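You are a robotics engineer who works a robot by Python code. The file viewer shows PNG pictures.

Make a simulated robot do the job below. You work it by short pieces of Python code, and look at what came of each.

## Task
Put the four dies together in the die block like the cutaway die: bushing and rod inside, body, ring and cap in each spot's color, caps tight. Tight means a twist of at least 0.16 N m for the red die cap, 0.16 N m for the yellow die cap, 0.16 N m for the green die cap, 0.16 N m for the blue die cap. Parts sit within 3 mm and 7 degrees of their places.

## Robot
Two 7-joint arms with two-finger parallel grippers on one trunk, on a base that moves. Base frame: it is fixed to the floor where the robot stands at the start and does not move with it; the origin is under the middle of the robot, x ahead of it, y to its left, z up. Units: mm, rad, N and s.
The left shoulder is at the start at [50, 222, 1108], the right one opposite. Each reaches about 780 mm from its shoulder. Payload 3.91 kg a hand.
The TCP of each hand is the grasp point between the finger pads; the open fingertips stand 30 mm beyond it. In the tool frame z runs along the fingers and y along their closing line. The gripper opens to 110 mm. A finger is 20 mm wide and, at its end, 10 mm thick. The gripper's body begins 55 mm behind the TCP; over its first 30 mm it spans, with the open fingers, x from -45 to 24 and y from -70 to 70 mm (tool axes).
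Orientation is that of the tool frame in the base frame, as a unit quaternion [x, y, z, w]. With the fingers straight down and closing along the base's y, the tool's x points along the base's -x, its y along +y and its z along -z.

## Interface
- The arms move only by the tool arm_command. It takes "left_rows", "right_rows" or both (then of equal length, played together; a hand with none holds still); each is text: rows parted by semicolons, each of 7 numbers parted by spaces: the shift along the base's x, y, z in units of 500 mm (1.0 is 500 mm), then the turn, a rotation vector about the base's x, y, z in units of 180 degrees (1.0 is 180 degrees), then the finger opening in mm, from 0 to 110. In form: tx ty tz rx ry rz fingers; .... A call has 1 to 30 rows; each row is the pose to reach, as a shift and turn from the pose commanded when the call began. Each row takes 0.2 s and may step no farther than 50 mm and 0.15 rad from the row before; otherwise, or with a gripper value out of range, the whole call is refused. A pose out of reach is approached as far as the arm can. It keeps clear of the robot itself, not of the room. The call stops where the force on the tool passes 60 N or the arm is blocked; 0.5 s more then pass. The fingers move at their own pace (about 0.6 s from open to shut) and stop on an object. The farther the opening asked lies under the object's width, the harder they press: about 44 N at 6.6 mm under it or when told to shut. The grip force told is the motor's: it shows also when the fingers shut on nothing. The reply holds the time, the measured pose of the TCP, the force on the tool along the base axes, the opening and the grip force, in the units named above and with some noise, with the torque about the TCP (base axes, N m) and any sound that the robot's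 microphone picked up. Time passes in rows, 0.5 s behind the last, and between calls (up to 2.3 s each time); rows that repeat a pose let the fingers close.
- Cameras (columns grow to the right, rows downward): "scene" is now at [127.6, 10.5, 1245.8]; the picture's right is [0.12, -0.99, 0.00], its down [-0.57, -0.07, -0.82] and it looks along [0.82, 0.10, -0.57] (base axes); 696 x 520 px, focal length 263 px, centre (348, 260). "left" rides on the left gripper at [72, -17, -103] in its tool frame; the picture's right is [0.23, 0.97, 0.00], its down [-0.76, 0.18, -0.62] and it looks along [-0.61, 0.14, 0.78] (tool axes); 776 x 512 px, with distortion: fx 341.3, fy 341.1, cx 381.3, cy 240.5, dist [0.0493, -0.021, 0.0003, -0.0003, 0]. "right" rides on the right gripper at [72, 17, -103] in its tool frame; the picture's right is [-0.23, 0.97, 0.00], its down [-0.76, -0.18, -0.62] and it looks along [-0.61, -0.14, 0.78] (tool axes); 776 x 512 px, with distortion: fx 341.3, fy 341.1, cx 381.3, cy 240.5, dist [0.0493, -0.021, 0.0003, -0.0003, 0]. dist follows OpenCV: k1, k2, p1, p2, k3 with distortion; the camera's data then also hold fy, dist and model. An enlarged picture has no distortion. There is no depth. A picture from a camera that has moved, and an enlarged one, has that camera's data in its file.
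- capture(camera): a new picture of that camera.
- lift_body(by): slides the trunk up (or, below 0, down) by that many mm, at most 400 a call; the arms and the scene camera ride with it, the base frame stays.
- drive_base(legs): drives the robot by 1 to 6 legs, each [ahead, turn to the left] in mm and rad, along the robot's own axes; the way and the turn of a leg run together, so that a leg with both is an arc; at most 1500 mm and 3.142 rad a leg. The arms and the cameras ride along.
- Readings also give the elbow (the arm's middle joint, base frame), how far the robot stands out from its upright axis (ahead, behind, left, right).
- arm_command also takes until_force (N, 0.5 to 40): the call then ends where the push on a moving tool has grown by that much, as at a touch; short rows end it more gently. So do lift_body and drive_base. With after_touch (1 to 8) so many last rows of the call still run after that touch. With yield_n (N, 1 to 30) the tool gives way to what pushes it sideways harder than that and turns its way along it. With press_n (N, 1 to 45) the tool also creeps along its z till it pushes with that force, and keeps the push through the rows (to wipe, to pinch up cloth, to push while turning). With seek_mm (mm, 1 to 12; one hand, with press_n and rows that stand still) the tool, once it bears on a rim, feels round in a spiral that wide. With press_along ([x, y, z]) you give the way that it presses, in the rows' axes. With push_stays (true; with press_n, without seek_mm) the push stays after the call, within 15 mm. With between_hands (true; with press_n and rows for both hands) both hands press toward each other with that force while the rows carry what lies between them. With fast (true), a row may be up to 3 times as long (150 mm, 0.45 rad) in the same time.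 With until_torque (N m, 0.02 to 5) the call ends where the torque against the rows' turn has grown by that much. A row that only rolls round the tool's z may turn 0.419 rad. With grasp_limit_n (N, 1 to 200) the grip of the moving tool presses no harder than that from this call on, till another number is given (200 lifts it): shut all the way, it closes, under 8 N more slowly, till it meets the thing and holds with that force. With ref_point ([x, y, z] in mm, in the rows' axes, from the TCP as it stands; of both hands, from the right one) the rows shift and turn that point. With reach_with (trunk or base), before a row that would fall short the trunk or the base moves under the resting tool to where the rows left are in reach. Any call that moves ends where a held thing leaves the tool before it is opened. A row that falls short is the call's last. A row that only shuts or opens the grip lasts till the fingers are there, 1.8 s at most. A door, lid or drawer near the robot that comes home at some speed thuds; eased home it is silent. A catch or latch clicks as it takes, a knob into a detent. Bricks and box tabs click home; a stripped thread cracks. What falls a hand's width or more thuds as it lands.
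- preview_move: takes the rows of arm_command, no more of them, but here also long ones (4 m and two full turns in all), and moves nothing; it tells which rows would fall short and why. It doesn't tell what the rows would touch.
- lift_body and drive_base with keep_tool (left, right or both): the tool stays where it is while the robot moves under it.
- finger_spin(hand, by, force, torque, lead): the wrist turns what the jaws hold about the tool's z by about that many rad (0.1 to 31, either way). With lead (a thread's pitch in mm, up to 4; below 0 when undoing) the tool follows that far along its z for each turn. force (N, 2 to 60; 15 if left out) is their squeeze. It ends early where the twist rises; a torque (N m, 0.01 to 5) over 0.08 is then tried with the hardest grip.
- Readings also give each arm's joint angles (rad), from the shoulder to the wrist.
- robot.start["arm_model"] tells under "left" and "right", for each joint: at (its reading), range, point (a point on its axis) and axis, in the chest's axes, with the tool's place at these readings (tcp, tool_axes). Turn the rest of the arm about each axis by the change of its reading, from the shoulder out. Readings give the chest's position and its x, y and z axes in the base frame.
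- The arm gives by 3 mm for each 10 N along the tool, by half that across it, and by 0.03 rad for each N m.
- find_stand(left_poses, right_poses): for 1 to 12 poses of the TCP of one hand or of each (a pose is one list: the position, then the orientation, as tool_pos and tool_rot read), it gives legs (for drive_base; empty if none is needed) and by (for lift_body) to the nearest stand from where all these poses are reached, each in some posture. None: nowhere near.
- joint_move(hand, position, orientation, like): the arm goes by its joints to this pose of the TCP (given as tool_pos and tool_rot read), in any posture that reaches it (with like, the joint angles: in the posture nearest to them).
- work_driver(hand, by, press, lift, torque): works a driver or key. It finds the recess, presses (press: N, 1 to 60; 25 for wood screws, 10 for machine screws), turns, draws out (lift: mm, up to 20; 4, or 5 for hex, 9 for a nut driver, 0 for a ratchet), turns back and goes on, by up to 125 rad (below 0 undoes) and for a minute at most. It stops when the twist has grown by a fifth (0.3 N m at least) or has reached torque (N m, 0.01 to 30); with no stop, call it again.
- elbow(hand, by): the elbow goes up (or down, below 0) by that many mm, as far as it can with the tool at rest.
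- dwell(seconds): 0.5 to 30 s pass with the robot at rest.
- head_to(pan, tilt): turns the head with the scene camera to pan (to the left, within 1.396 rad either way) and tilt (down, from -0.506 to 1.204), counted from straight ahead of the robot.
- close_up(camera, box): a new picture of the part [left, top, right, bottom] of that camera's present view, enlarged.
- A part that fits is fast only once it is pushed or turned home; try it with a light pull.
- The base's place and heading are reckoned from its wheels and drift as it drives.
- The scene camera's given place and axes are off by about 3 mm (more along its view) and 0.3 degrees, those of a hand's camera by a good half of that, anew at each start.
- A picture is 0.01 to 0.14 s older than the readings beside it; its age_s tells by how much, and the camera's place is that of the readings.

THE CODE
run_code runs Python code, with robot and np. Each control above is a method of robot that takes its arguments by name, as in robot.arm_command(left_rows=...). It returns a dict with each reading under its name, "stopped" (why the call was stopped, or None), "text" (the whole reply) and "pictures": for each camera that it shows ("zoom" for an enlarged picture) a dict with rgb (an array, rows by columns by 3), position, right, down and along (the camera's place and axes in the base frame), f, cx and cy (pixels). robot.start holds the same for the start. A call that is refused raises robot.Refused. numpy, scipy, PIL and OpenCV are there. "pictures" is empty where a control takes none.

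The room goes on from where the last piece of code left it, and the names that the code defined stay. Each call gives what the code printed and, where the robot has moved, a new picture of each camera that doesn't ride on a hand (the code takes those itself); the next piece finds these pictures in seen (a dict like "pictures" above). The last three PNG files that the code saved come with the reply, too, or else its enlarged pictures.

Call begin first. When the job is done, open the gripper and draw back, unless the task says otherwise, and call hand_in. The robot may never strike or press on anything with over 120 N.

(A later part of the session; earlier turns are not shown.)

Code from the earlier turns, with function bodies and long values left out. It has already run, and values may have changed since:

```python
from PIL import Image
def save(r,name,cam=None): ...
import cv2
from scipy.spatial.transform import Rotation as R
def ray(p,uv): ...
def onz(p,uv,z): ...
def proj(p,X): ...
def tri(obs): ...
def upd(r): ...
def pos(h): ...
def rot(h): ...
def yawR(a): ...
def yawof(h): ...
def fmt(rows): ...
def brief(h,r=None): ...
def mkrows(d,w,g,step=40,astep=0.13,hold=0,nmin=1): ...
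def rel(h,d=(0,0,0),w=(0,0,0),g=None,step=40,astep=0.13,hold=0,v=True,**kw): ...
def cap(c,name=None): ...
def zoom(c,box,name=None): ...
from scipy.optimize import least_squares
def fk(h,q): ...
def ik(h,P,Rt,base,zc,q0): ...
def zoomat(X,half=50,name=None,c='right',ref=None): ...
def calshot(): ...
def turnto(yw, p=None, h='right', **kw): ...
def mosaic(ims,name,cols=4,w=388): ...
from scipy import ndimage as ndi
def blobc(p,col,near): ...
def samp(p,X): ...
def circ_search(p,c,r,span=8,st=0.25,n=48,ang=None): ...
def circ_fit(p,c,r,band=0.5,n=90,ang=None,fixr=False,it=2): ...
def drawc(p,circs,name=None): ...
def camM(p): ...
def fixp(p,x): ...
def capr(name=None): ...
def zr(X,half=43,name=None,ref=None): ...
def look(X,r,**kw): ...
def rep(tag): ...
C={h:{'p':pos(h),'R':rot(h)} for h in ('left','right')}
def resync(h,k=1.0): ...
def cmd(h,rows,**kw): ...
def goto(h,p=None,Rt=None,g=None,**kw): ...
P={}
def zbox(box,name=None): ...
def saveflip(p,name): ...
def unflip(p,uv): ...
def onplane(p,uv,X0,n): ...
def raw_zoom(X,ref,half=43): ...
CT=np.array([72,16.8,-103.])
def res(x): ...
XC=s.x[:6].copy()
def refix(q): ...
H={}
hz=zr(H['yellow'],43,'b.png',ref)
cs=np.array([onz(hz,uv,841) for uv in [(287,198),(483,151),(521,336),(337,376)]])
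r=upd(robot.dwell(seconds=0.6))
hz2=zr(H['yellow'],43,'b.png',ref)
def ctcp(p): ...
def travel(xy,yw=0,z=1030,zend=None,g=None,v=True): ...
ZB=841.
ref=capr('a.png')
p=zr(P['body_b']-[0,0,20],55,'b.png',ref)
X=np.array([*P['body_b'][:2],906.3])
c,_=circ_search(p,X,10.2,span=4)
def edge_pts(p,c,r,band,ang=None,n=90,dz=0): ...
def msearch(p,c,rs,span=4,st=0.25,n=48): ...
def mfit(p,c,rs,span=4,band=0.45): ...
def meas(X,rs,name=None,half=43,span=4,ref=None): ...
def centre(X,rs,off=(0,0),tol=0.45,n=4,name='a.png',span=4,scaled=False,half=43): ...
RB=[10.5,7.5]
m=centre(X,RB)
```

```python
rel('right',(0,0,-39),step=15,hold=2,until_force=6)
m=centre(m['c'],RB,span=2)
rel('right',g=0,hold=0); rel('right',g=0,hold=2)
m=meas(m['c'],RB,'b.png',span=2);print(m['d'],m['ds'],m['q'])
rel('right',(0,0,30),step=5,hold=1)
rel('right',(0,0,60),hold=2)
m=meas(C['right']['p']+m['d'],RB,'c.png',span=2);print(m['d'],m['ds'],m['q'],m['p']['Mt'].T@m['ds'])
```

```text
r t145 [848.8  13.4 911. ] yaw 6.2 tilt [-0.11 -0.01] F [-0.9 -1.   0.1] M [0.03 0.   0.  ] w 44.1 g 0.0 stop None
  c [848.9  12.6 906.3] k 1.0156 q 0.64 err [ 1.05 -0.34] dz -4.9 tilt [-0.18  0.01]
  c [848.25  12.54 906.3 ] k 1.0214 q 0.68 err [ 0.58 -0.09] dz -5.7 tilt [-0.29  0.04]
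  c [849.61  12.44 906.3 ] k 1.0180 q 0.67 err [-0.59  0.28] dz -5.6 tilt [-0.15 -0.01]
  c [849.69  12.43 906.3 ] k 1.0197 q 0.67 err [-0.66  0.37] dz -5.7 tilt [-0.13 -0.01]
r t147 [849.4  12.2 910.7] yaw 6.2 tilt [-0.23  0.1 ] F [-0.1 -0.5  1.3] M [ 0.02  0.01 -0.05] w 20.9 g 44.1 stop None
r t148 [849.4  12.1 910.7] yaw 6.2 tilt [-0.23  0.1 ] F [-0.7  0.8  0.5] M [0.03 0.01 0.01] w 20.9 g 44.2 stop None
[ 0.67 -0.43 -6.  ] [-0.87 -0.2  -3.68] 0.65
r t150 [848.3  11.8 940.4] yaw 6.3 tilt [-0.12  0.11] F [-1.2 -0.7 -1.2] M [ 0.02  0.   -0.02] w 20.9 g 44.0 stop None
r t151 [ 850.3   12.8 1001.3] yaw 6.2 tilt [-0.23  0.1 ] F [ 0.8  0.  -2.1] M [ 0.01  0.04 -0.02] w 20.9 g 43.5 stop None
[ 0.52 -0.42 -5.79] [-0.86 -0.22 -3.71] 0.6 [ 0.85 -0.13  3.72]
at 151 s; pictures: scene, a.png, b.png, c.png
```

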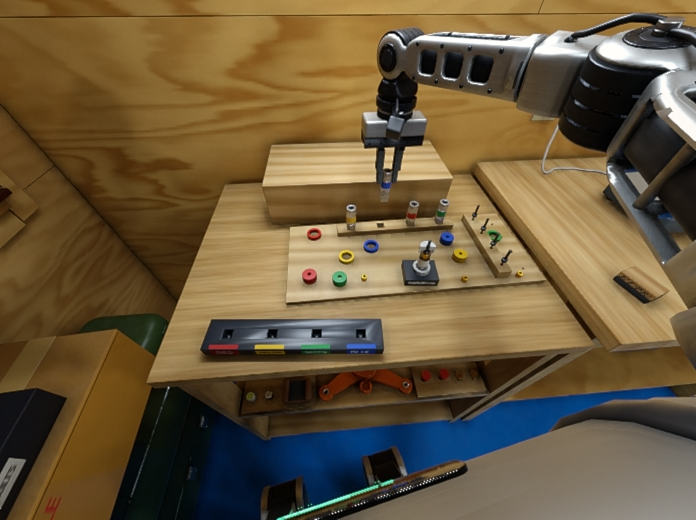

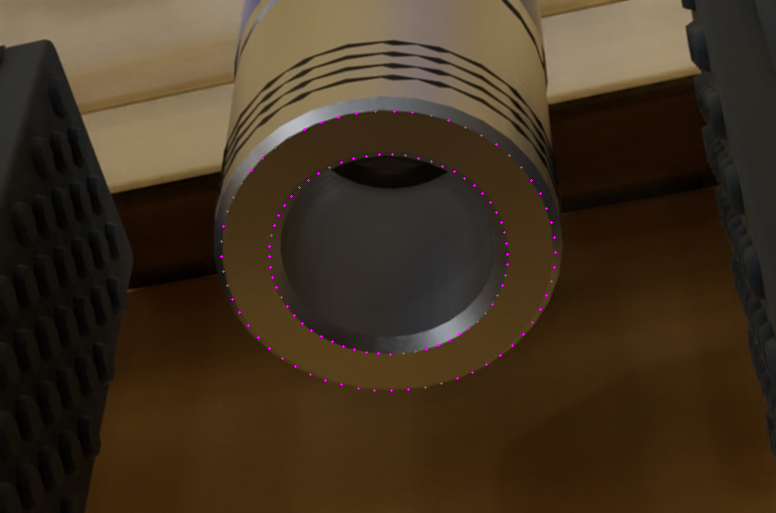

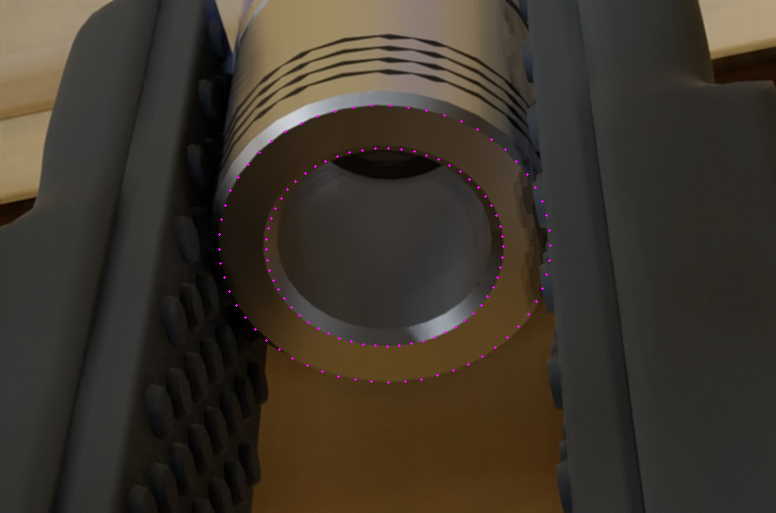

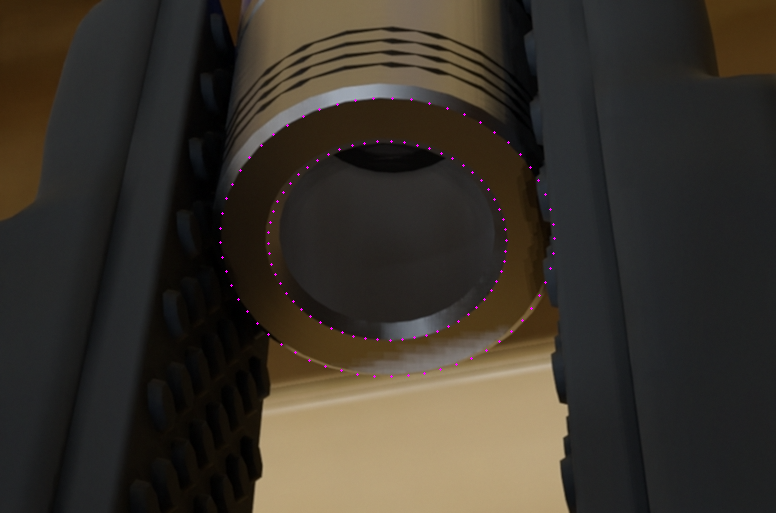

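```python
def zs(X,half=43,name=None,c='scene'):
    ref=cap(c);u,v=proj(ref,X)[0];H_,W=ref['rgb'].shape[:2];hw=half*W/H_
    u=np.clip(u,hw,W-hw);v=np.clip(v,half,H_-half)
    return zoom(c,[u-hw,v-half,u+hw,v+half],name)
sc=cap('scene');d=C['right']['p']-sc['position'];az=np.degrees(np.arctan2(d[1],d[0]));print(sc['position'],az)
upd(robot.head_to(pan=np.radians(az)-0.255,tilt=0.58))
goto('right',None,yawR(az),hold=2);sa=zs(C['right']['p']-[0,0,35],40,'a.png')
goto('right',None,yawR(az+90),hold=2);sb=zs(C['right']['p']-[0,0,35],40,'b.png')
```

```text
[ 345.2   97.5 1289.8] -9.488156957709263
r t153 [ 850.7   12.5 1001.5] yaw -9.5 tilt [-0.34  0.03] F [-0.6 -0.9 -1.5] M [-0.01 -0.02 -0.01] w 20.9 g 44.0 stop None
r t156 [ 849.    11.6 1001.9] yaw 80.6 tilt [-0.25 -0.06] F [ 0.4  0.7 -1.5] M [ 0.   -0.01  0.02] w 20.9 g 43.5 stop None
at 156 s; pictures: scene, a.png, b.png
```

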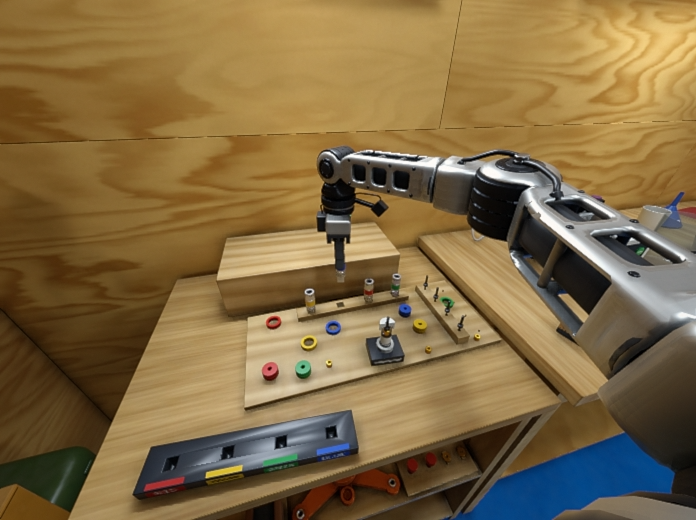

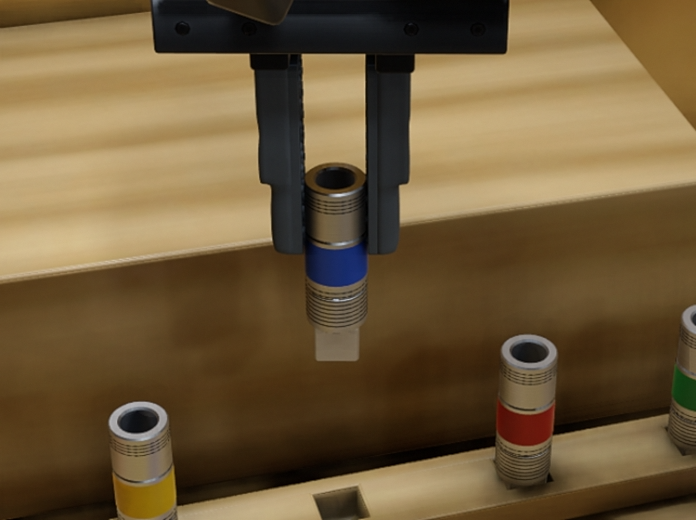

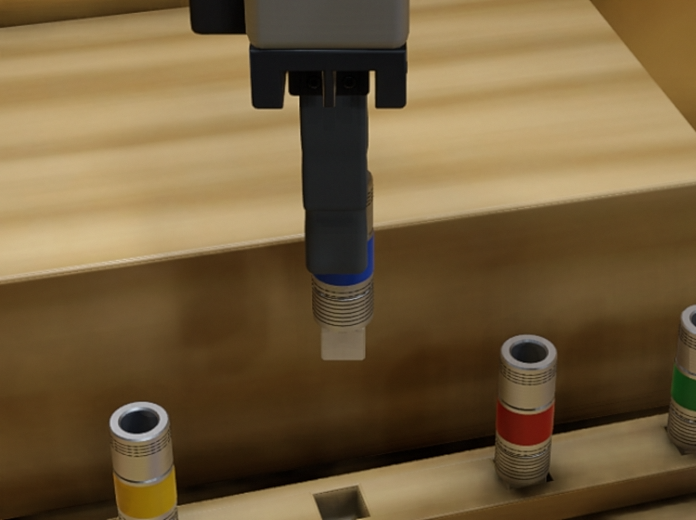

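```python
nn=np.array([np.cos(np.radians(az)),np.sin(np.radians(az)),0]);tc=C['right']['p'];print(tc,sa['f'])
side=np.array([nn[1],-nn[0],0])
for nm,pp,uv,o in [('top',sa,(335,179),-2.2),('topL',sa,(305,179),-2.2),('topR',sa,(366,179),-2.2),('foot botL',sa,(315,361),-10.2),('foot botR',sa,(359,361),-10.2),('shoulder',sa,(337,329),-13.2),('tipL',sa,(290,254),-10),('tipR',sa,(381,254),-10),('blue top',sa,(336,252),-13.2),
   ('b footL',sb,(321,360),-8),('b footR',sb,(365,360),-8),('b fingL',sb,(305,250),-15),('b fingR',sb,(368,250),-15)]:
    X=onplane(pp,uv,tc+nn*o,nn)-tc;print(nm,'side %.2f z %.2f'%(X@side,X[2]))
def prof(p,y0,y1,x0,x1):
    g=p['rgb'][y0:y1,x0:x1].astype(float).mean(0);d=np.linalg.norm(np.diff(g,axis=0),axis=1);return [(x0+i+.5,round(v)) for i,v in enumerate(d) if v>6]
print(prof(sa,340,355,305,375));print(prof(sb,340,355,305,375));print(prof(sa,264,276,295,385));print(prof(sb,277,281,295,385));print(prof(sb,245,255,295,385));print(prof(sa,225,240,260,410))
```

```text
[ 849.61   13.2  1000.98] 1710.0
top side -4.34 z 1.09
topL side -14.62 z 1.10
topR side 6.28 z 1.08
foot botL side -12.67 z -71.57
foot botR side 3.27 z -71.59
shoulder side -4.34 z -54.84
tipL side -20.22 z -24.70
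tipR side 11.37 z -24.75
blue top side -4.12 z -21.69
b footL side -10.66 z -72.63
b footR side 5.38 z -72.66
b fingL side -14.75 z -19.12
b fingR side 6.92 z -19.15
[(313.5, 9), (314.5, 25), (315.5, 31), (316.5, 13), (356.5, 9), (357.5, 15), (358.5, 35), (359.5, 21)]
[(319.5, 9), (320.5, 31), (321.5, 23), (322.5, 9), (362.5, 9), (364.5, 50), (365.5, 35)]
[(303.5, 8), (304.5, 19), (305.5, 23), (306.5, 11), (307.5, 6), (364.5, 11), (365.5, 20), (366.5, 25), (367.5, 23), (368.5, 15)]
[(310.5, 14), (311.5, 15), (312.5, 14), (313.5, 11), (314.5, 7), (315.5, 11), (316.5, 13), (317.5, 14), (318.5, 12), (319.5, 7), (363.5, 7), (364.5, 10), (365.5, 17), (366.5, 18), (367.5, 16), (368.5, 11), (369.5, 8), (370.5, 16), (371.5, 14), (372.5, 7), (373.5, 7)]
[(304.5, 17), (305.5, 18), (364.5, 8), (365.5, 14), (366.5, 18), (367.5, 18), (368.5, 9), (369.5, 6), (370.5, 8), (371.5, 16), (372.5, 26), (373.5, 30), (374.5, 23), (375.5, 8)]
[(268.5, 7), (269.5, 9), (270.5, 94), (271.5, 121), (272.5, 40), (273.5, 14), (274.5, 9), (301.5, 14), (302.5, 12), (303.5, 9), (304.5, 17), (305.5, 10), (309.5, 7), (310.5, 8), (311.5, 11), (312.5, 12), (313.5, 13), (314.5, 13), (315.5, 16), (316.5, 14), (317.5, 12), (318.5, 11), (319.5, 8), (350.5, 7), (351.5, 7), (352.5, 10), (353.5, 10), (354.5, 9), (355.5, 8), (356.5, 9), (357.5, 13), (358.5, 16), (359.5, 13), (360.5, 13), (361.5, 11), (362.5, 7), (366.5, 7), (367.5, 33), (368.5, 27), (376.5, 24), (377.5, 9), (378.5, 10), (379.5, 7), (397.5, 8), (398.5, 16), (399.5, 14), (400.5, 6)]
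at 156 s; pictures: none, as the robot has not moved
```

```python
t=ctcp(hz2)
for uv in [(163,203),(238,413),(601,103),(650,93),(110,210)]:
    print(uv,hz2['Mt'].T@(onz(hz2,uv,t[2]-30)-t))
goto('right',None,yawR(0.4),v=False)
upd(robot.head_to(pan=-0.25,tilt=0.9))
goto('right',(849,13,1040),yawR(0.4),v=False)
goto('right',(700,70,1040),yawR(0.4),v=False)
goto('right',(H['blue'][0]+2.2,H['blue'][1],1030),yawR(0.4),v=False)
goto('right',(H['blue'][0]+2.2,H['blue'][1],950),yawR(0.4),hold=2)
ref=capr('a.png');p=zr(H['blue'],43,'b.png',ref)
```

```text
(163, 203) [  8.91 -15.91  29.97]
(238, 413) [ -9.49 -15.77  30.05]
(601, 103) [ 9.33 16.03 29.94]
(650, 93) [ 9.28 19.46 29.94]
(110, 210) [  9.25 -19.8   29.98]
r t164 [561.4  69.5 948.7] yaw 0.6 tilt [-0.12  0.11] F [-0.6 -0.3 -1.7] M [ 0.01 -0.02 -0.02] w 20.9 g 43.9 stop None
at 164 s; pictures: scene, a.png, b.png
```

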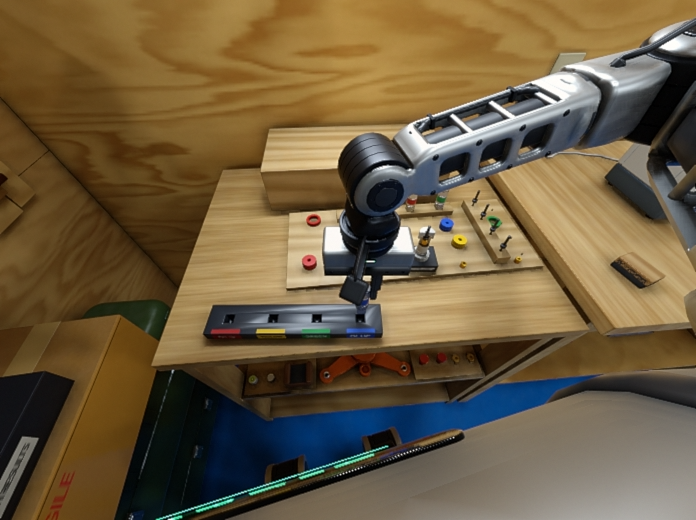

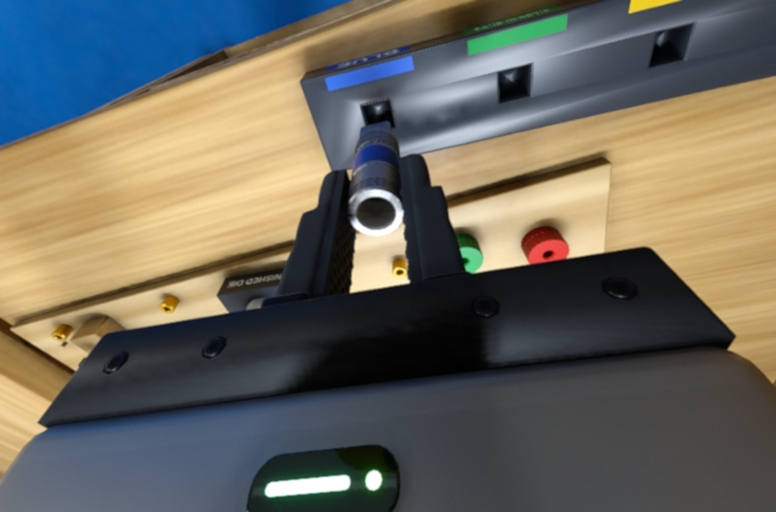

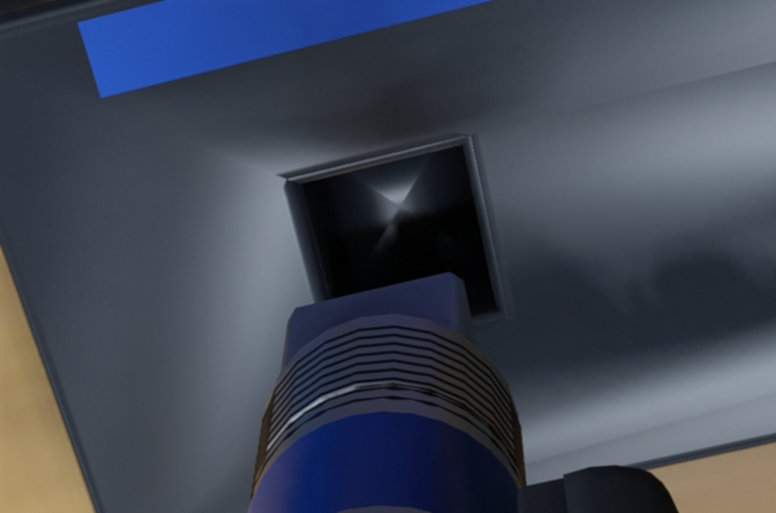

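```python
def sqfit(p,c,a=8.55,z=840.,yaw=0.4,span=3,sides=(0,1,2,3),tr=(-6,6)):
    ca,sa_=np.cos(np.radians(yaw)),np.sin(np.radians(yaw));ex=np.array([ca,sa_,0]);ey=np.array([-sa_,ca,0])
    N=[-ex,ey,-ey,ex];c=np.array([c[0],c[1],z]);out={}
    for k in sides:
        nrm=N[k];tg=np.cross([0,0,1],nrm)
        tt=np.linspace(-6,6,25) if k in(0,3) else np.linspace(tr[0],tr[1],25)*(1 if tg@ex>0 else -1)
        s_=np.arange(a-span,a+span,0.03)
        v,ok=samp(p,c+tt[:,None,None]*tg+s_[None,:,None]*nrm)
        g=np.log(v.sum(-1)+25).mean(0);dg=ndi.gaussian_filter1d(g,3,order=1,mode='nearest')
        # first strong rise from the dark inside
        pk=[i for i in range(1,len(dg)-1) if dg[i]>=dg[i-1] and dg[i]>dg[i+1] and dg[i]>0.45*dg.max()]
        out[k]=s_[pk[0]]
    dy=(out[1]-out[2])/2;hw=(out[1]+out[2])/2
    dx=(out[3]-out[0])/2 if 3 in out else hw-out[0]
    return c+dx*ex+dy*ey,hw,out
def drawsq(p,c,a,name,yaw=0.4):
    im=p['rgb'].copy();Rz=R.from_euler('z',yaw,degrees=True)
    uv=proj(p,c+Rz.apply([[-a,-a,0],[-a,a,0],[a,a,0],[a,-a,0]]))
    cv2.polylines(im,[np.round(uv).astype(np.int32)],True,(255,0,255),1);Image.fromarray(im).save(name)
t=ctcp(p);Mt=p['Mt']
for uv in [(300,306.5),(447,272.5)]:
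    print(Mt.T@(onplane(p,uv,t+Mt[:,0]*10.15,Mt[:,0])-t))
cs=np.array([onz(p,uv,840) for uv in [(301,183),(464,145),(497,312)]]);print(cs,(cs[0]+cs[2])/2)
hc,hw,o=sqfit(p,H['blue'],sides=(0,1,2),tr=(-6,2));print(hc,hw,o,t,np.degrees(Mt[:2,2]));drawsq(p,hc,hw,'a.png')
```

```text
[10.15 -5.98 72.45]
[10.15  7.08 72.41]
[[550.79  62.55 840.  ]
 [550.75  79.34 840.  ]
 [568.    79.33 840.  ]] [559.4   70.94 840.  ]
[559.01  70.97 840.  ] 8.250000000000023 {0: np.float64(8.400000000000023), 1: np.float64(9.540000000000035), 2: np.float64(6.960000000000012)} [560.88  69.91 948.67] [-0.22  0.18]
at 164 s; pictures: a.png
```

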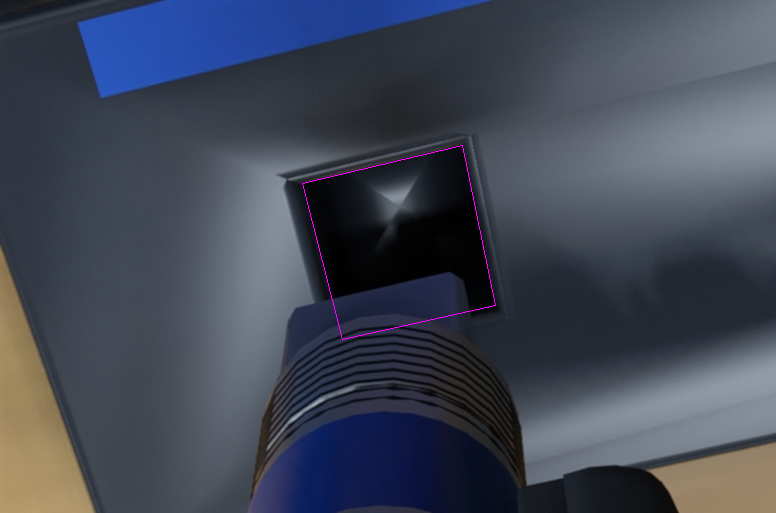

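```python
def footerr(col,hold,name='a.png'):
    ref=capr();p=zr(H[col],43,None,ref);t=ctcp(p);Mt=p['Mt']
    hc,hw,o=sqfit(p,H[col],sides=(0,1,2),tr=(-7,-5));hc[0]+=0.15
    drawsq(p,hc,hw,name);ft=t+Mt@np.array(hold)
    print('  hole',hc,'hw %.2f'%hw,'foot',ft,'err',(hc-ft)[:2],'tilt',np.degrees(Mt[:2,2]),'yaw %.2f'%np.degrees(np.arctan2(-Mt[0,1],Mt[1,1])))
    return (hc-ft)[:2]
H['blue']=np.array([559.2,70.95,841]);HOLD=[2.15,0.3,74]
rel('right',(0.75,0.5,-26),step=15,hold=2,until_force=4)
e=footerr('blue',HOLD)
```

```text
r t165 [561.9  70.5 923.6] yaw 0.6 tilt [-0.23  0.11] F [ 0.1  0.6 -2.6] M [-0.01  0.02 -0.01] w 20.9 g 43.9 stop None
  hole [560.04  70.62 840.  ] hw 9.24 foot [558.91  71.89 849.16] err [ 1.14 -1.27] tilt [-0.31  0.28] yaw 0.76
at 165 s; pictures: scene, a.png
```

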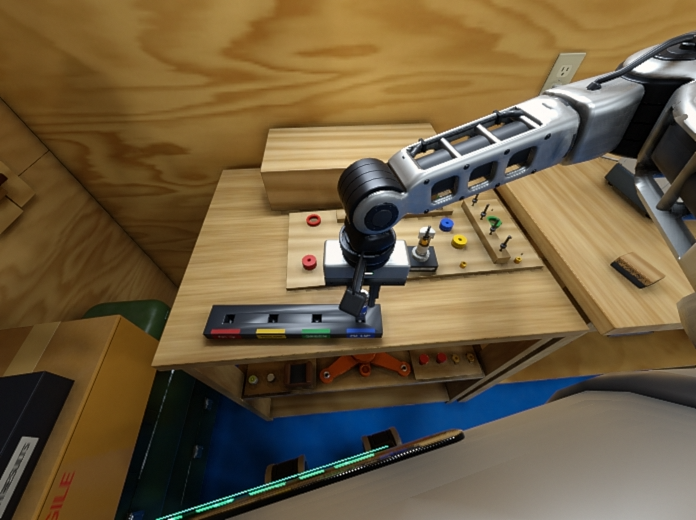

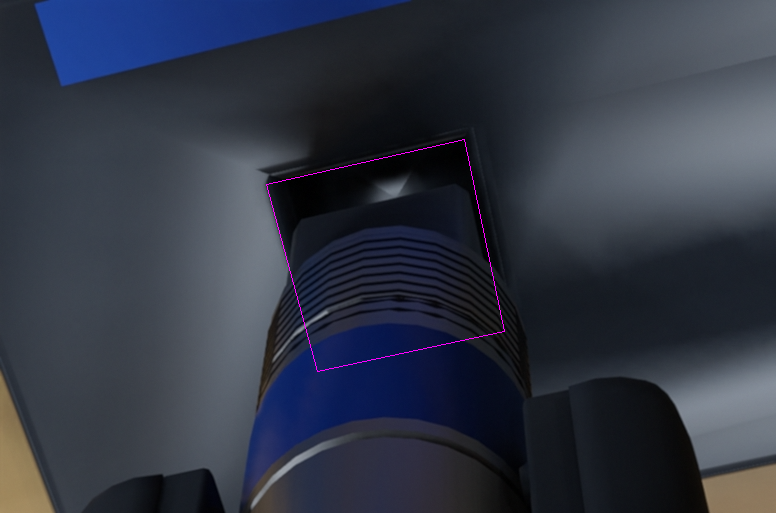

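```python
for pp,uvs,hc in [(p,[(78,23),(101,98)],(559.2,70.95)),(hz,[(22,17),(52,102)],(559.1,231.12))]:
    for uv in uvs: print(R.from_euler('z',-0.4,degrees=True).apply(onz(pp,uv,841)-[*hc,841]))
def stripfit(p,c,yaw=0.4):
    Rz=R.from_euler('z',yaw,degrees=True);ex,ey=Rz.apply([1,0,0]),Rz.apply([0,1,0]);c=np.array([c[0],c[1],841.])
    def edge(o,nrm,tg,tt):
        s_=np.arange(-3.5,3.5,0.03);v,ok=samp(p,o+tt[:,None,None]*tg+s_[None,:,None]*nrm)
        sat=(v.max(-1)-v.min(-1));dg=-ndi.gaussian_filter1d(sat.mean(0),3,order=1,mode='nearest');return s_[dg.argmax()]
    f1=edge(c+ex*SX+ey*12,ex,ey,np.linspace(-5,5,20));f2=edge(c+ex*SX-ey*12,ex,ey,np.linspace(-5,5,20))
    dx=(f1+f2)/2
    l=edge(c+ex*(SX-4+dx)+ey*SW,ey,ex,np.linspace(-2,2,10));r=edge(c+ex*(SX-4+dx)-ey*SW,-ey,ex,np.linspace(-2,2,10))
    return c+ex*dx+ey*(l-r)/2, SW+(l+r)/2, yaw-np.degrees((f1-f2)/24)
SX,SW=-24.,25.
ref=capr();p2=zr(H['blue']-[15,0,0],55,'a.png',ref);print(stripfit(p2,H['blue']))
```

```text
[-27.96 -25.22   0.  ]
[-20.97 -25.23   0.  ]
[-27.81 -25.37   0.  ]
[-20.76 -25.34   0.  ]
(array([562.  ,  71.37, 841.  ]), np.float64(25.144999999999975), np.float64(0.6864788975654097))
at 165 s; pictures: a.png
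```

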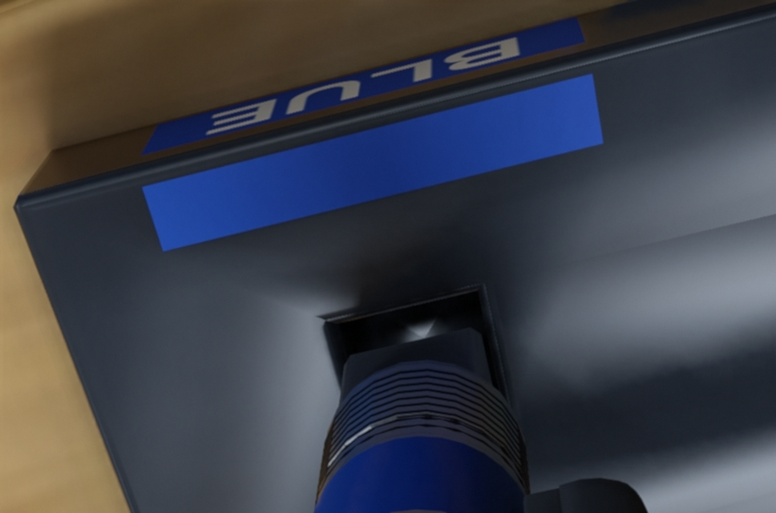

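```python
SX,SW=-20.9,25.2
def holemeas(col,name=None):
    ref=capr();p=zr(H[col]-[15,0,0],55,None,ref)
    hc,w,yw=stripfit(p,H[col]);o=np.array(p['position']);hs=o+(hc-o)*SW/w
    if name: drawsq(p,hc,8.45,name)
    return dict(c=hc,cs=hs,w=w,yaw=yw,p=p,t=ctcp(p),Mt=p['Mt'])
def footalign(col,hold,n=5,tol=0.4):
    for i in range(n):
        m=holemeas(col,'a.png');ft=m['t']+m['Mt']@np.array(hold);e=((m['c']+m['cs'])/2-ft)
        print('  hole',m['c'],'w %.2f'%m['w'],'err',e,'tilt',np.degrees(m['Mt'][:2,2]),'dyaw %.2f'%(m['yaw']-np.degrees(np.arctan2(-m['Mt'][0,1],m['Mt'][1,1]))))
        if np.abs(e[:2]).max()<tol or i==n-1: break
        rel('right',(e[0],e[1],0),hold=2,v=False)
    return e
rel('right',(0,0,-5),w=np.radians([-0.2,-0.25,-0.2]),hold=2)
e=footalign('blue',HOLD)
r=rel('right',(0,0,-24),step=1.5,until_force=5)
m=holemeas('blue','b.png');print(m['t'])
```

```text
r t166 [561.9  70.1 918.5] yaw 0.1 tilt [0.23 0.23] F [ 0.4 -0.1 -2.3] M [-0.01  0.   -0.02] w 20.9 g 44.3 stop None
  hole [559.44  70.16 841.  ] w 25.13 err [-0.19 -0.62 -3.61] tilt [0.17 0.12] dyaw 0.40
  hole [559.17  70.75 841.  ] w 25.10 err [-0.51  0.56 -3.58] tilt [0.24 0.17] dyaw 0.42
  hole [559.29  69.89 841.  ] w 25.19 err [-0.4  -0.5  -4.29] tilt [0.17 0.19] dyaw 0.40
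  hole [559.04  71.05 841.  ] w 25.16 err [ 0.46  0.46 -3.71] tilt [0.28 0.25] dyaw 0.38
  hole [560.29  69.31 841.  ] w 25.30 err [-0.46 -0.53 -4.5 ] tilt [0.24 0.12] dyaw 0.39
r t170 [561.2  70.1 917.8] yaw 0.1 tilt [0.11 0.11] F [-2.1 -0.3  0.1] M [-0.03  0.08  0.  ] w 20.9 g 43.6 stop stopped in row 4 (right hand): the force on the tool changed by as much as was asked; the commanded pose now lies on the row's line, as far along as the tool got
[561.3   69.54 916.92]
at 170 s; pictures: scene, a.png, b.png
```

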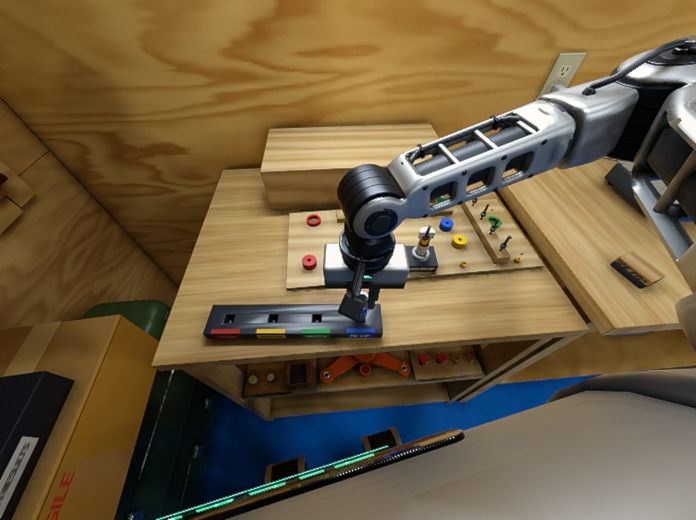

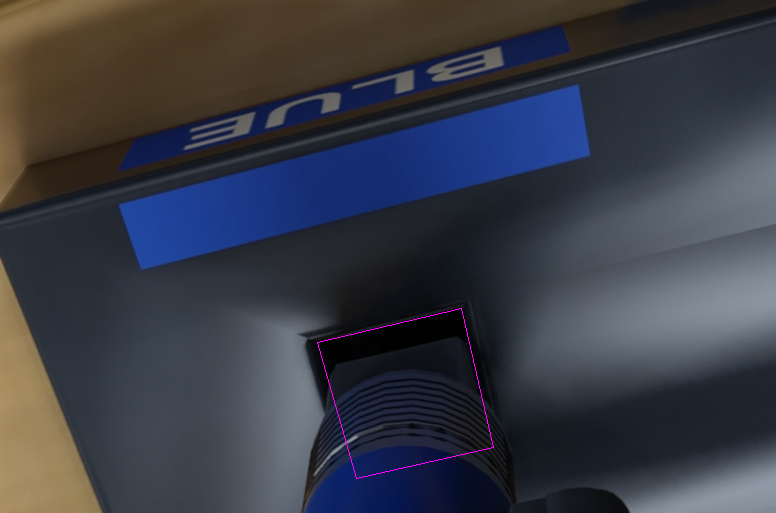

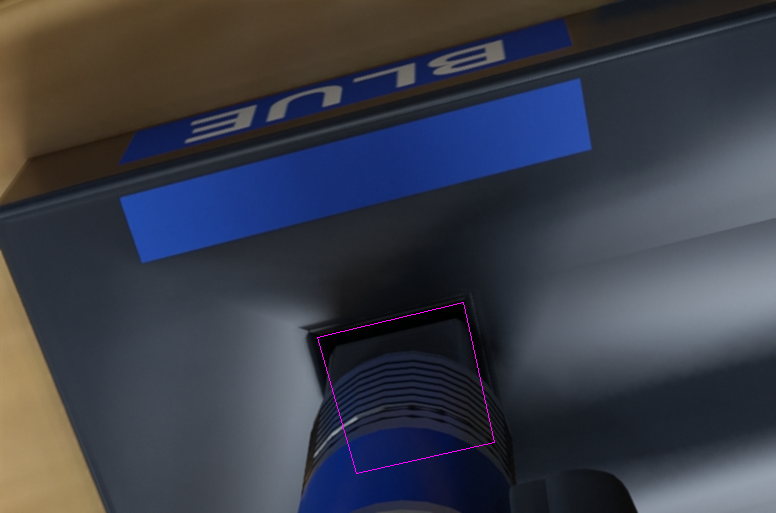

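```python
HOLD=[1.1,0.3,76.3]
rel('right',(-1.0,0,1.5),hold=2)
e=footalign('blue',HOLD,n=3,tol=0.5)
r=rel('right',(0,0,-22),step=1.5,until_force=7)
m=holemeas('blue','b.png');print(m['t'])
```

```text
r t171 [560.8  71.2 920. ] yaw 0.1 tilt [0.34 0.23] F [-0.3 -0.6 -1.1] M [-0.02  0.   -0.01] w 20.9 g 44.3 stop None
  hole [559.26  70.35 841.  ] w 25.18 err [-0.   -0.62 -2.09] tilt [0.27 0.1 ] dyaw 0.50
  hole [560.48  70.22 841.  ] w 25.37 err [ 0.12  0.42 -2.2 ] tilt [0.22 0.21] dyaw 0.45
r t175 [560.5  69.8 906. ] yaw 0.1 tilt [ 0.11 -0.11] F [-0.1  1.4  0.7] M [0.05 0.03 0.  ] w 20.9 g 44.3 stop stopped in row 13 (right hand): the force on the tool changed by as much as was asked; the commanded pose now lies on the row's line, as far along as the tool got
[560.74  70.53 905.22]
at 175 s; pictures: scene, a.png, b.png
```

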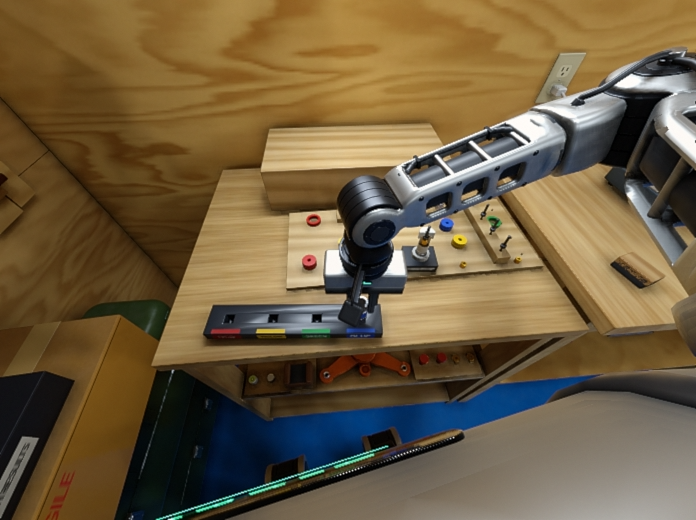

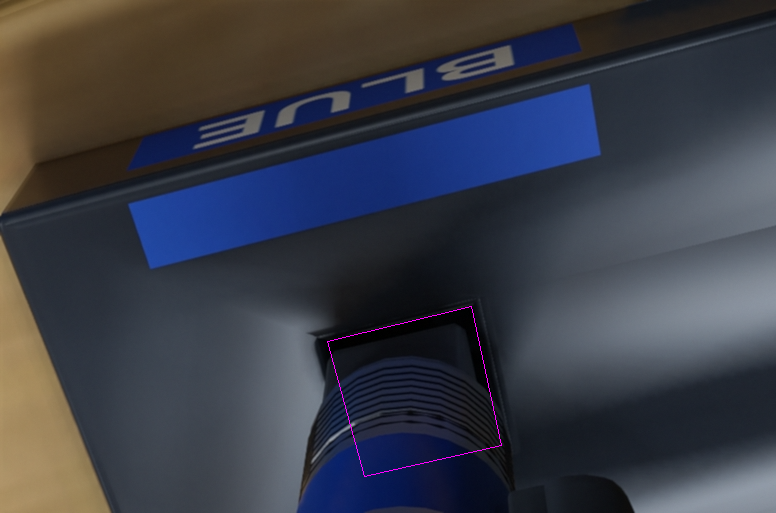

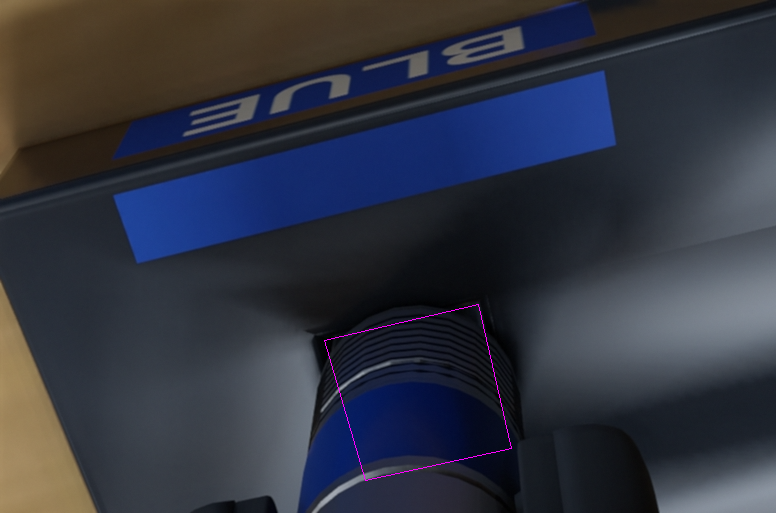

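```python
print(onplane(hz,(406,208),[559.1,231.1,0],[1,0,0]),onplane(p,(398,205),[559.2,70.95,0],[1,0,0]))
r=cmd('right',[((0,0,0),(0,0,0),0)]*8,press_n=12);brief('right');print(r['text'].split('\n')[-1])
m=holemeas('blue','b.png');print(m['t'],m['t']-m['cs'])
```

```text
[559.1  230.98 827.63] [559.2   70.63 826.36]
r t177 [560.6  69.9 906. ] yaw 0.2 tilt [ 0.11 -0.11] F [-0.8 -0.6  9.7] M [-0.05  0.12  0.02] w 20.9 g 44.3 stop None
stops so far: 1
[560.76  70.68 905.25] [ 0.7   0.17 64.18]
at 177 s; pictures: scene, b.png
```

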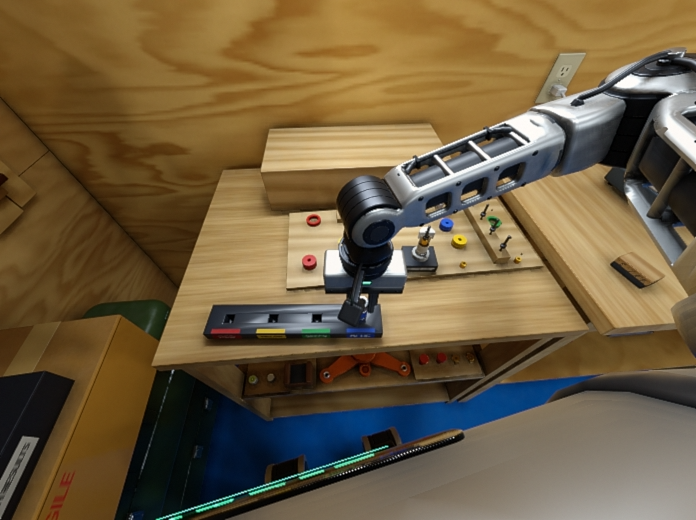

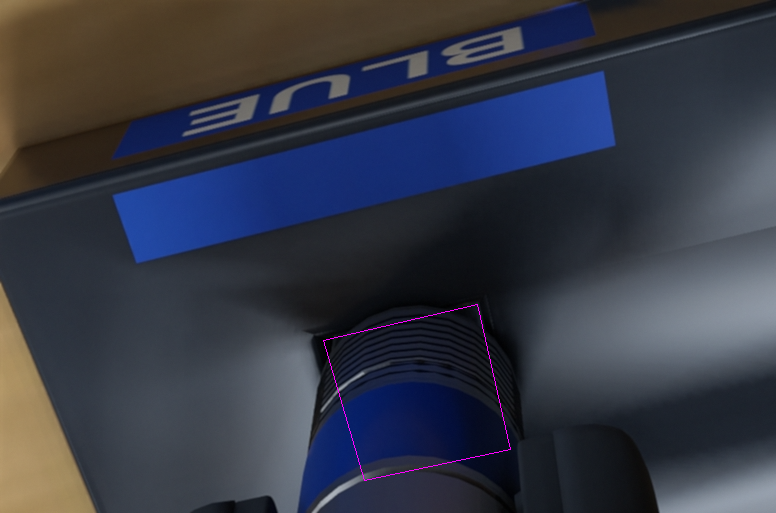

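```python
rel('right',g=40,v=False);rel('right',g=40,hold=1)
RB=[10.35,7.38]
X=np.array([559.3,70.6,901.5])
for dz in (0,35,50):
    if dz: rel('right',(0,0,dz),hold=2,step=20,v=False)
    m=meas(X,RB,'a.png',span=3);hm=holemeas('blue','b.png') if dz else None
    o=np.array(m['p']['position']);print(m['c'],round(m['k'],4),round(m['q'],2),'scaled',o+(m['c']-o)/m['k'],'hole',None if hm is None else (hm['c'],hm['cs']))
```

```text
r t178 [560.5  69.8 906.1] yaw 0.1 tilt [ 0.11 -0.11] F [0.7 0.2 0.1] M [ 0.02  0.   -0.01] w 40.1 g 0.1 stop None
[560.27  70.3  901.5 ] 1.01 0.51 scaled [559.57  70.48 902.56] hole None
[561.13  70.45 901.5 ] 1.0163 0.62 scaled [559.98  70.73 903.7 ] hole (array([560.74,  70.72, 841.  ]), array([560.55,  70.77, 841.55]))
[561.57  71.18 901.5 ] 1.0109 0.88 scaled [560.8   71.37 903.51] hole (array([561.38,  71.33, 841.  ]), array([561.44,  71.31, 840.8 ]))
at 180 s; pictures: scene, a.png, b.png
```

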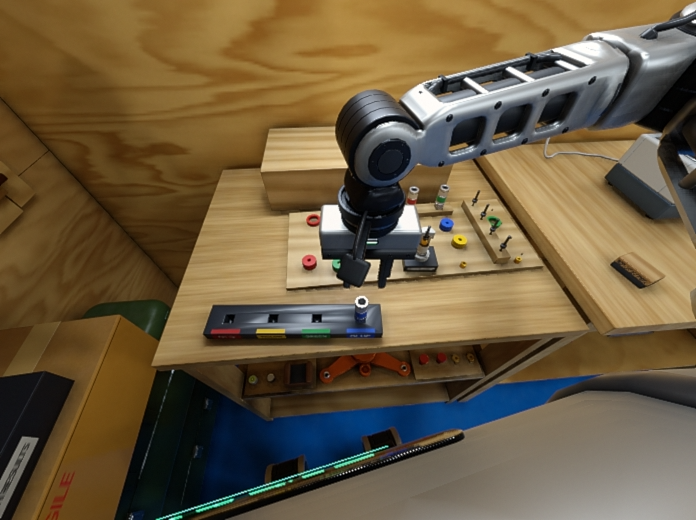

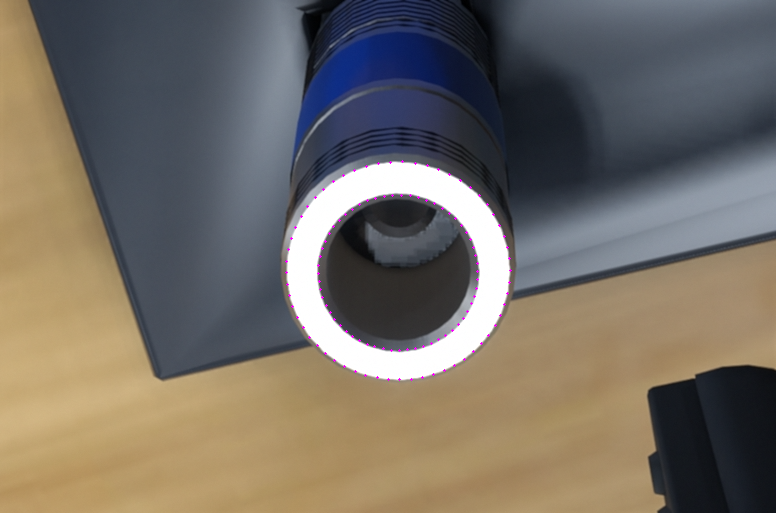

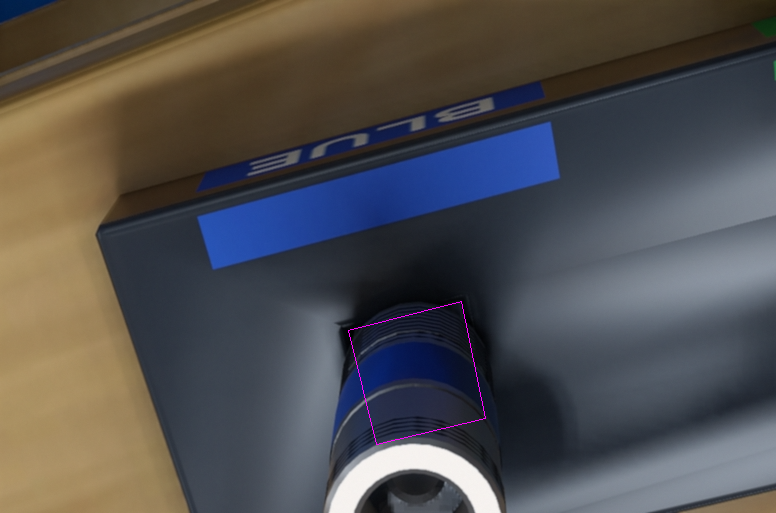

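```python
RB=[10.44,7.445];ZT=902.
def pick_body(X):
    travel(X,6.55,z=1030,g=44);goto('right',(X[0],X[1],952),yawR(6.55),hold=2,v=False)
    m=centre([X[0],X[1],908],RB,scaled=True,tol=0.7,span=6,n=3)
    dz=m['ds'][2];rel('right',(0,0,dz+3.5),step=15,hold=2,until_force=6)
    m=centre(m['c'],RB,span=2,scaled=True,tol=0.7,n=3)
    rel('right',g=0,v=False); rel('right',g=0,hold=1)
    rel('right',(0,0,30),step=5)
    rel('right',(0,0,95),hold=2)
    m=meas(C['right']['p']+m['ds'],RB,'b.png',span=2);h=m['p']['Mt'].T@m['ds'];print('hold',h,m['q'])
    return h+[0,0,75]
def over_hole(col,hold):
    X=H[col]
    goto('right',(760,max(C['right']['p'][1],20),1045),yawR(0.5),v=False)
    goto('right',(X[0]+hold[0],X[1],1030),yawR(0.5),v=False)
    goto('right',(X[0]+hold[0],X[1],ZB+hold[2]+25),yawR(0.5),hold=2,v=False)
    m=holemeas(col);H[col]=m['c'].copy();e=m['c']-(m['t']+m['Mt']@hold);print('e',e)
    rel('right',(e[0],e[1],e[2]+3),hold=2,step=12,until_force=4)
    return footalign(col,hold,n=3,tol=0.55)
for c_,y in (('green',150.7),('yellow',231),('red',311)): H[c_]=np.array([559.3-(y-70)*0.008,y,841.])
hold=pick_body(P['body_g']);e=over_hole('green',hold)
```

```text
c [ 865.45 -135.52  908.  ] k 1.0107 q 0.55 err [-1.4   0.95] dz -43.4 tilt [0.17 0.12]
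  c [ 865.08 -137.72  908.  ] k 0.9979 q 0.53 err [-0.48 -0.69] dz -44.8 tilt [0.05 0.1 ]
r t187 [ 865.4 -136.8  911.8] yaw 6.2 tilt [0.11 0.12] F [-0.3 -0.3 -0.8] M [ 0.02 -0.01 -0.01] w 44.1 g 0.0 stop None
  c [ 863.36 -135.69  908.  ] k 1.0120 q 0.67 err [-2.    0.33] dz -1.4 tilt [0.07 0.14]
  c [ 864.  -135.7  908. ] k 1.0043 q 0.56 err [0.9  0.23] dz -2.8 tilt [0.1  0.11]
  c [ 863.78 -135.76  908.  ] k 1.0057 q 0.62 err [-0.16 -0.56] dz -2.9 tilt [-0.03  0.17]
r t190 [ 864.6 -136.7  911. ] yaw 6.5 tilt [0.11 0.12] F [-0.4 -0.8 -0.1] M [-0.01  0.   -0.02] w 21.1 g 44.1 stop None
r t192 [ 863.7 -135.3  941.2] yaw 6.5 tilt [0.11 0.12] F [ 0.3 -0.7 -1.3] M [-0.02 -0.01 -0.01] w 21.1 g 43.5 stop None
r t193 [ 864.9 -135.5 1035.2] yaw 6.5 tilt [0.11 0.12] F [-0.1 -0.5 -2. ] M [0.03 0.02 0.  ] w 21.1 g 43.7 stop None
hold [-0.05  0.02  3.25] 0.6222222222222222
e [  0.24  -1.16 -24.78]
r t199 [559.3 150.3 922.3] yaw 0.6 tilt [ 0.   -0.23] F [ 1.   0.3 -2.1] M [0.03 0.01 0.01] w 21.1 g 43.5 stop None
  hole [559.78 149.55 841.  ] w 25.39 err [ 0.5   0.12 -4.11] tilt [-0.08 -0.17] dyaw 0.06
at 199 s; pictures: scene, b.png, a.png
```

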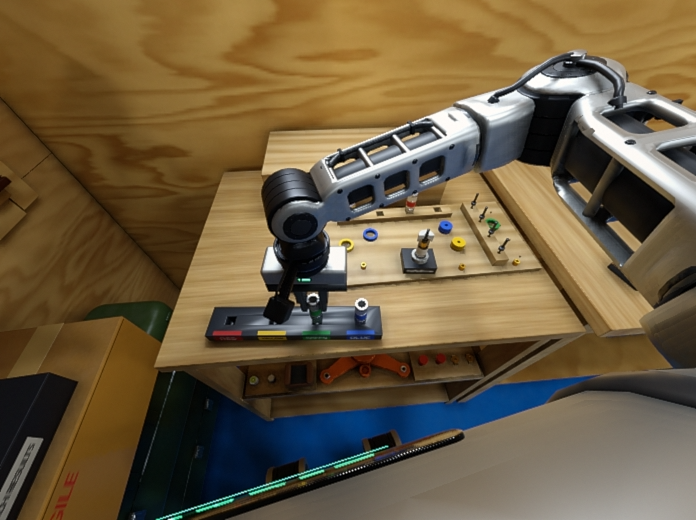

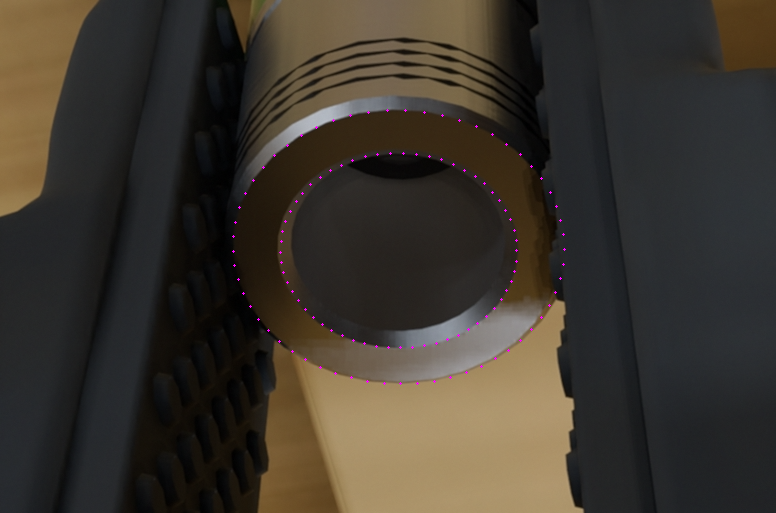

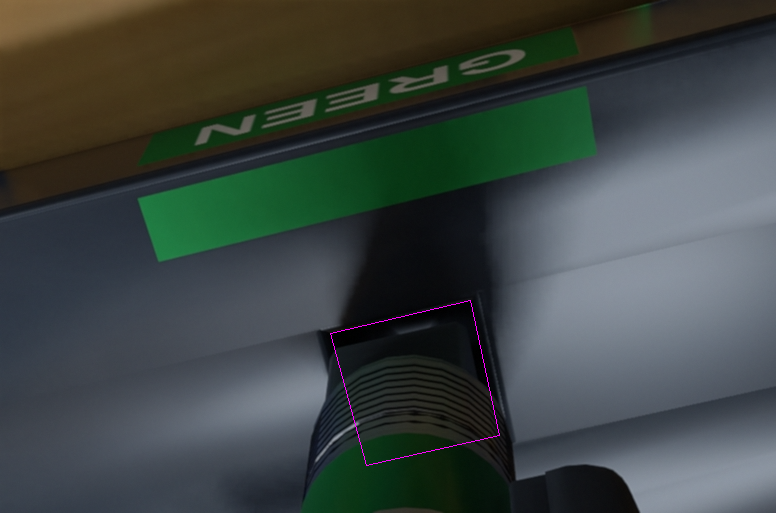

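```python
def insert_body(col,hold):
    for i in range(3):
        z0=C['right']['p'][2];zt=827+hold[2]
        r=rel('right',(0,0,zt-3-z0),step=1.5,until_force=7)
        m=holemeas(col,'b.png');ft=m['t']+m['Mt']@hold;dep=(m['cs']-ft)[2];print('depth %.1f'%dep,'e',(m['cs']-ft)[:2])
        if dep>12.5: break
        F=np.array(r['right_ft_force']);
        if dep<4:
            rel('right',(0,0,dep+2.5),hold=1,v=False);footalign(col,hold,n=3,tol=0.45)
    else: return False
    r=cmd('right',[((0,0,0),(0,0,0),0)]*6,press_n=10);brief('right')
    m=holemeas(col,'b.png');ft=m['t']+m['Mt']@hold;dep=(m['cs']-ft)[2];print('depth %.1f'%dep)
    if dep<13: return False
    rel('right',g=40,v=False);rel('right',g=40,hold=1,v=False)
    rel('right',(0,0,50),hold=1,step=15)
    return True
print(insert_body('green',hold))
```

```text
r t202 [558.9 151.3 904.5] yaw 0.6 tilt [ 0.   -0.23] F [-0.3 -0.1  0.3] M [0.   0.   0.02] w 21.1 g 44.2 stop stopped in row 14 (right hand): the force on the tool changed by as much as was asked; the commanded pose now lies on the row's line, as far along as the tool got
depth 13.8 e [-0.04 -0.15]
r t204 [558.9 151.3 904.5] yaw 0.5 tilt [0.11 0.  ] F [ 0.  -2.5  9.2] M [-0.07  0.05  0.04] w 21.1 g 44.4 stop None
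depth 13.8
r t206 [559.1 149.8 951.4] yaw 0.3 tilt [0. 0.] F [-0.3 -0.2  0.1] M [ 0.03 -0.03 -0.01] w 40.3 g 0.1 stop None
True
at 206 s; pictures: scene, b.png
```

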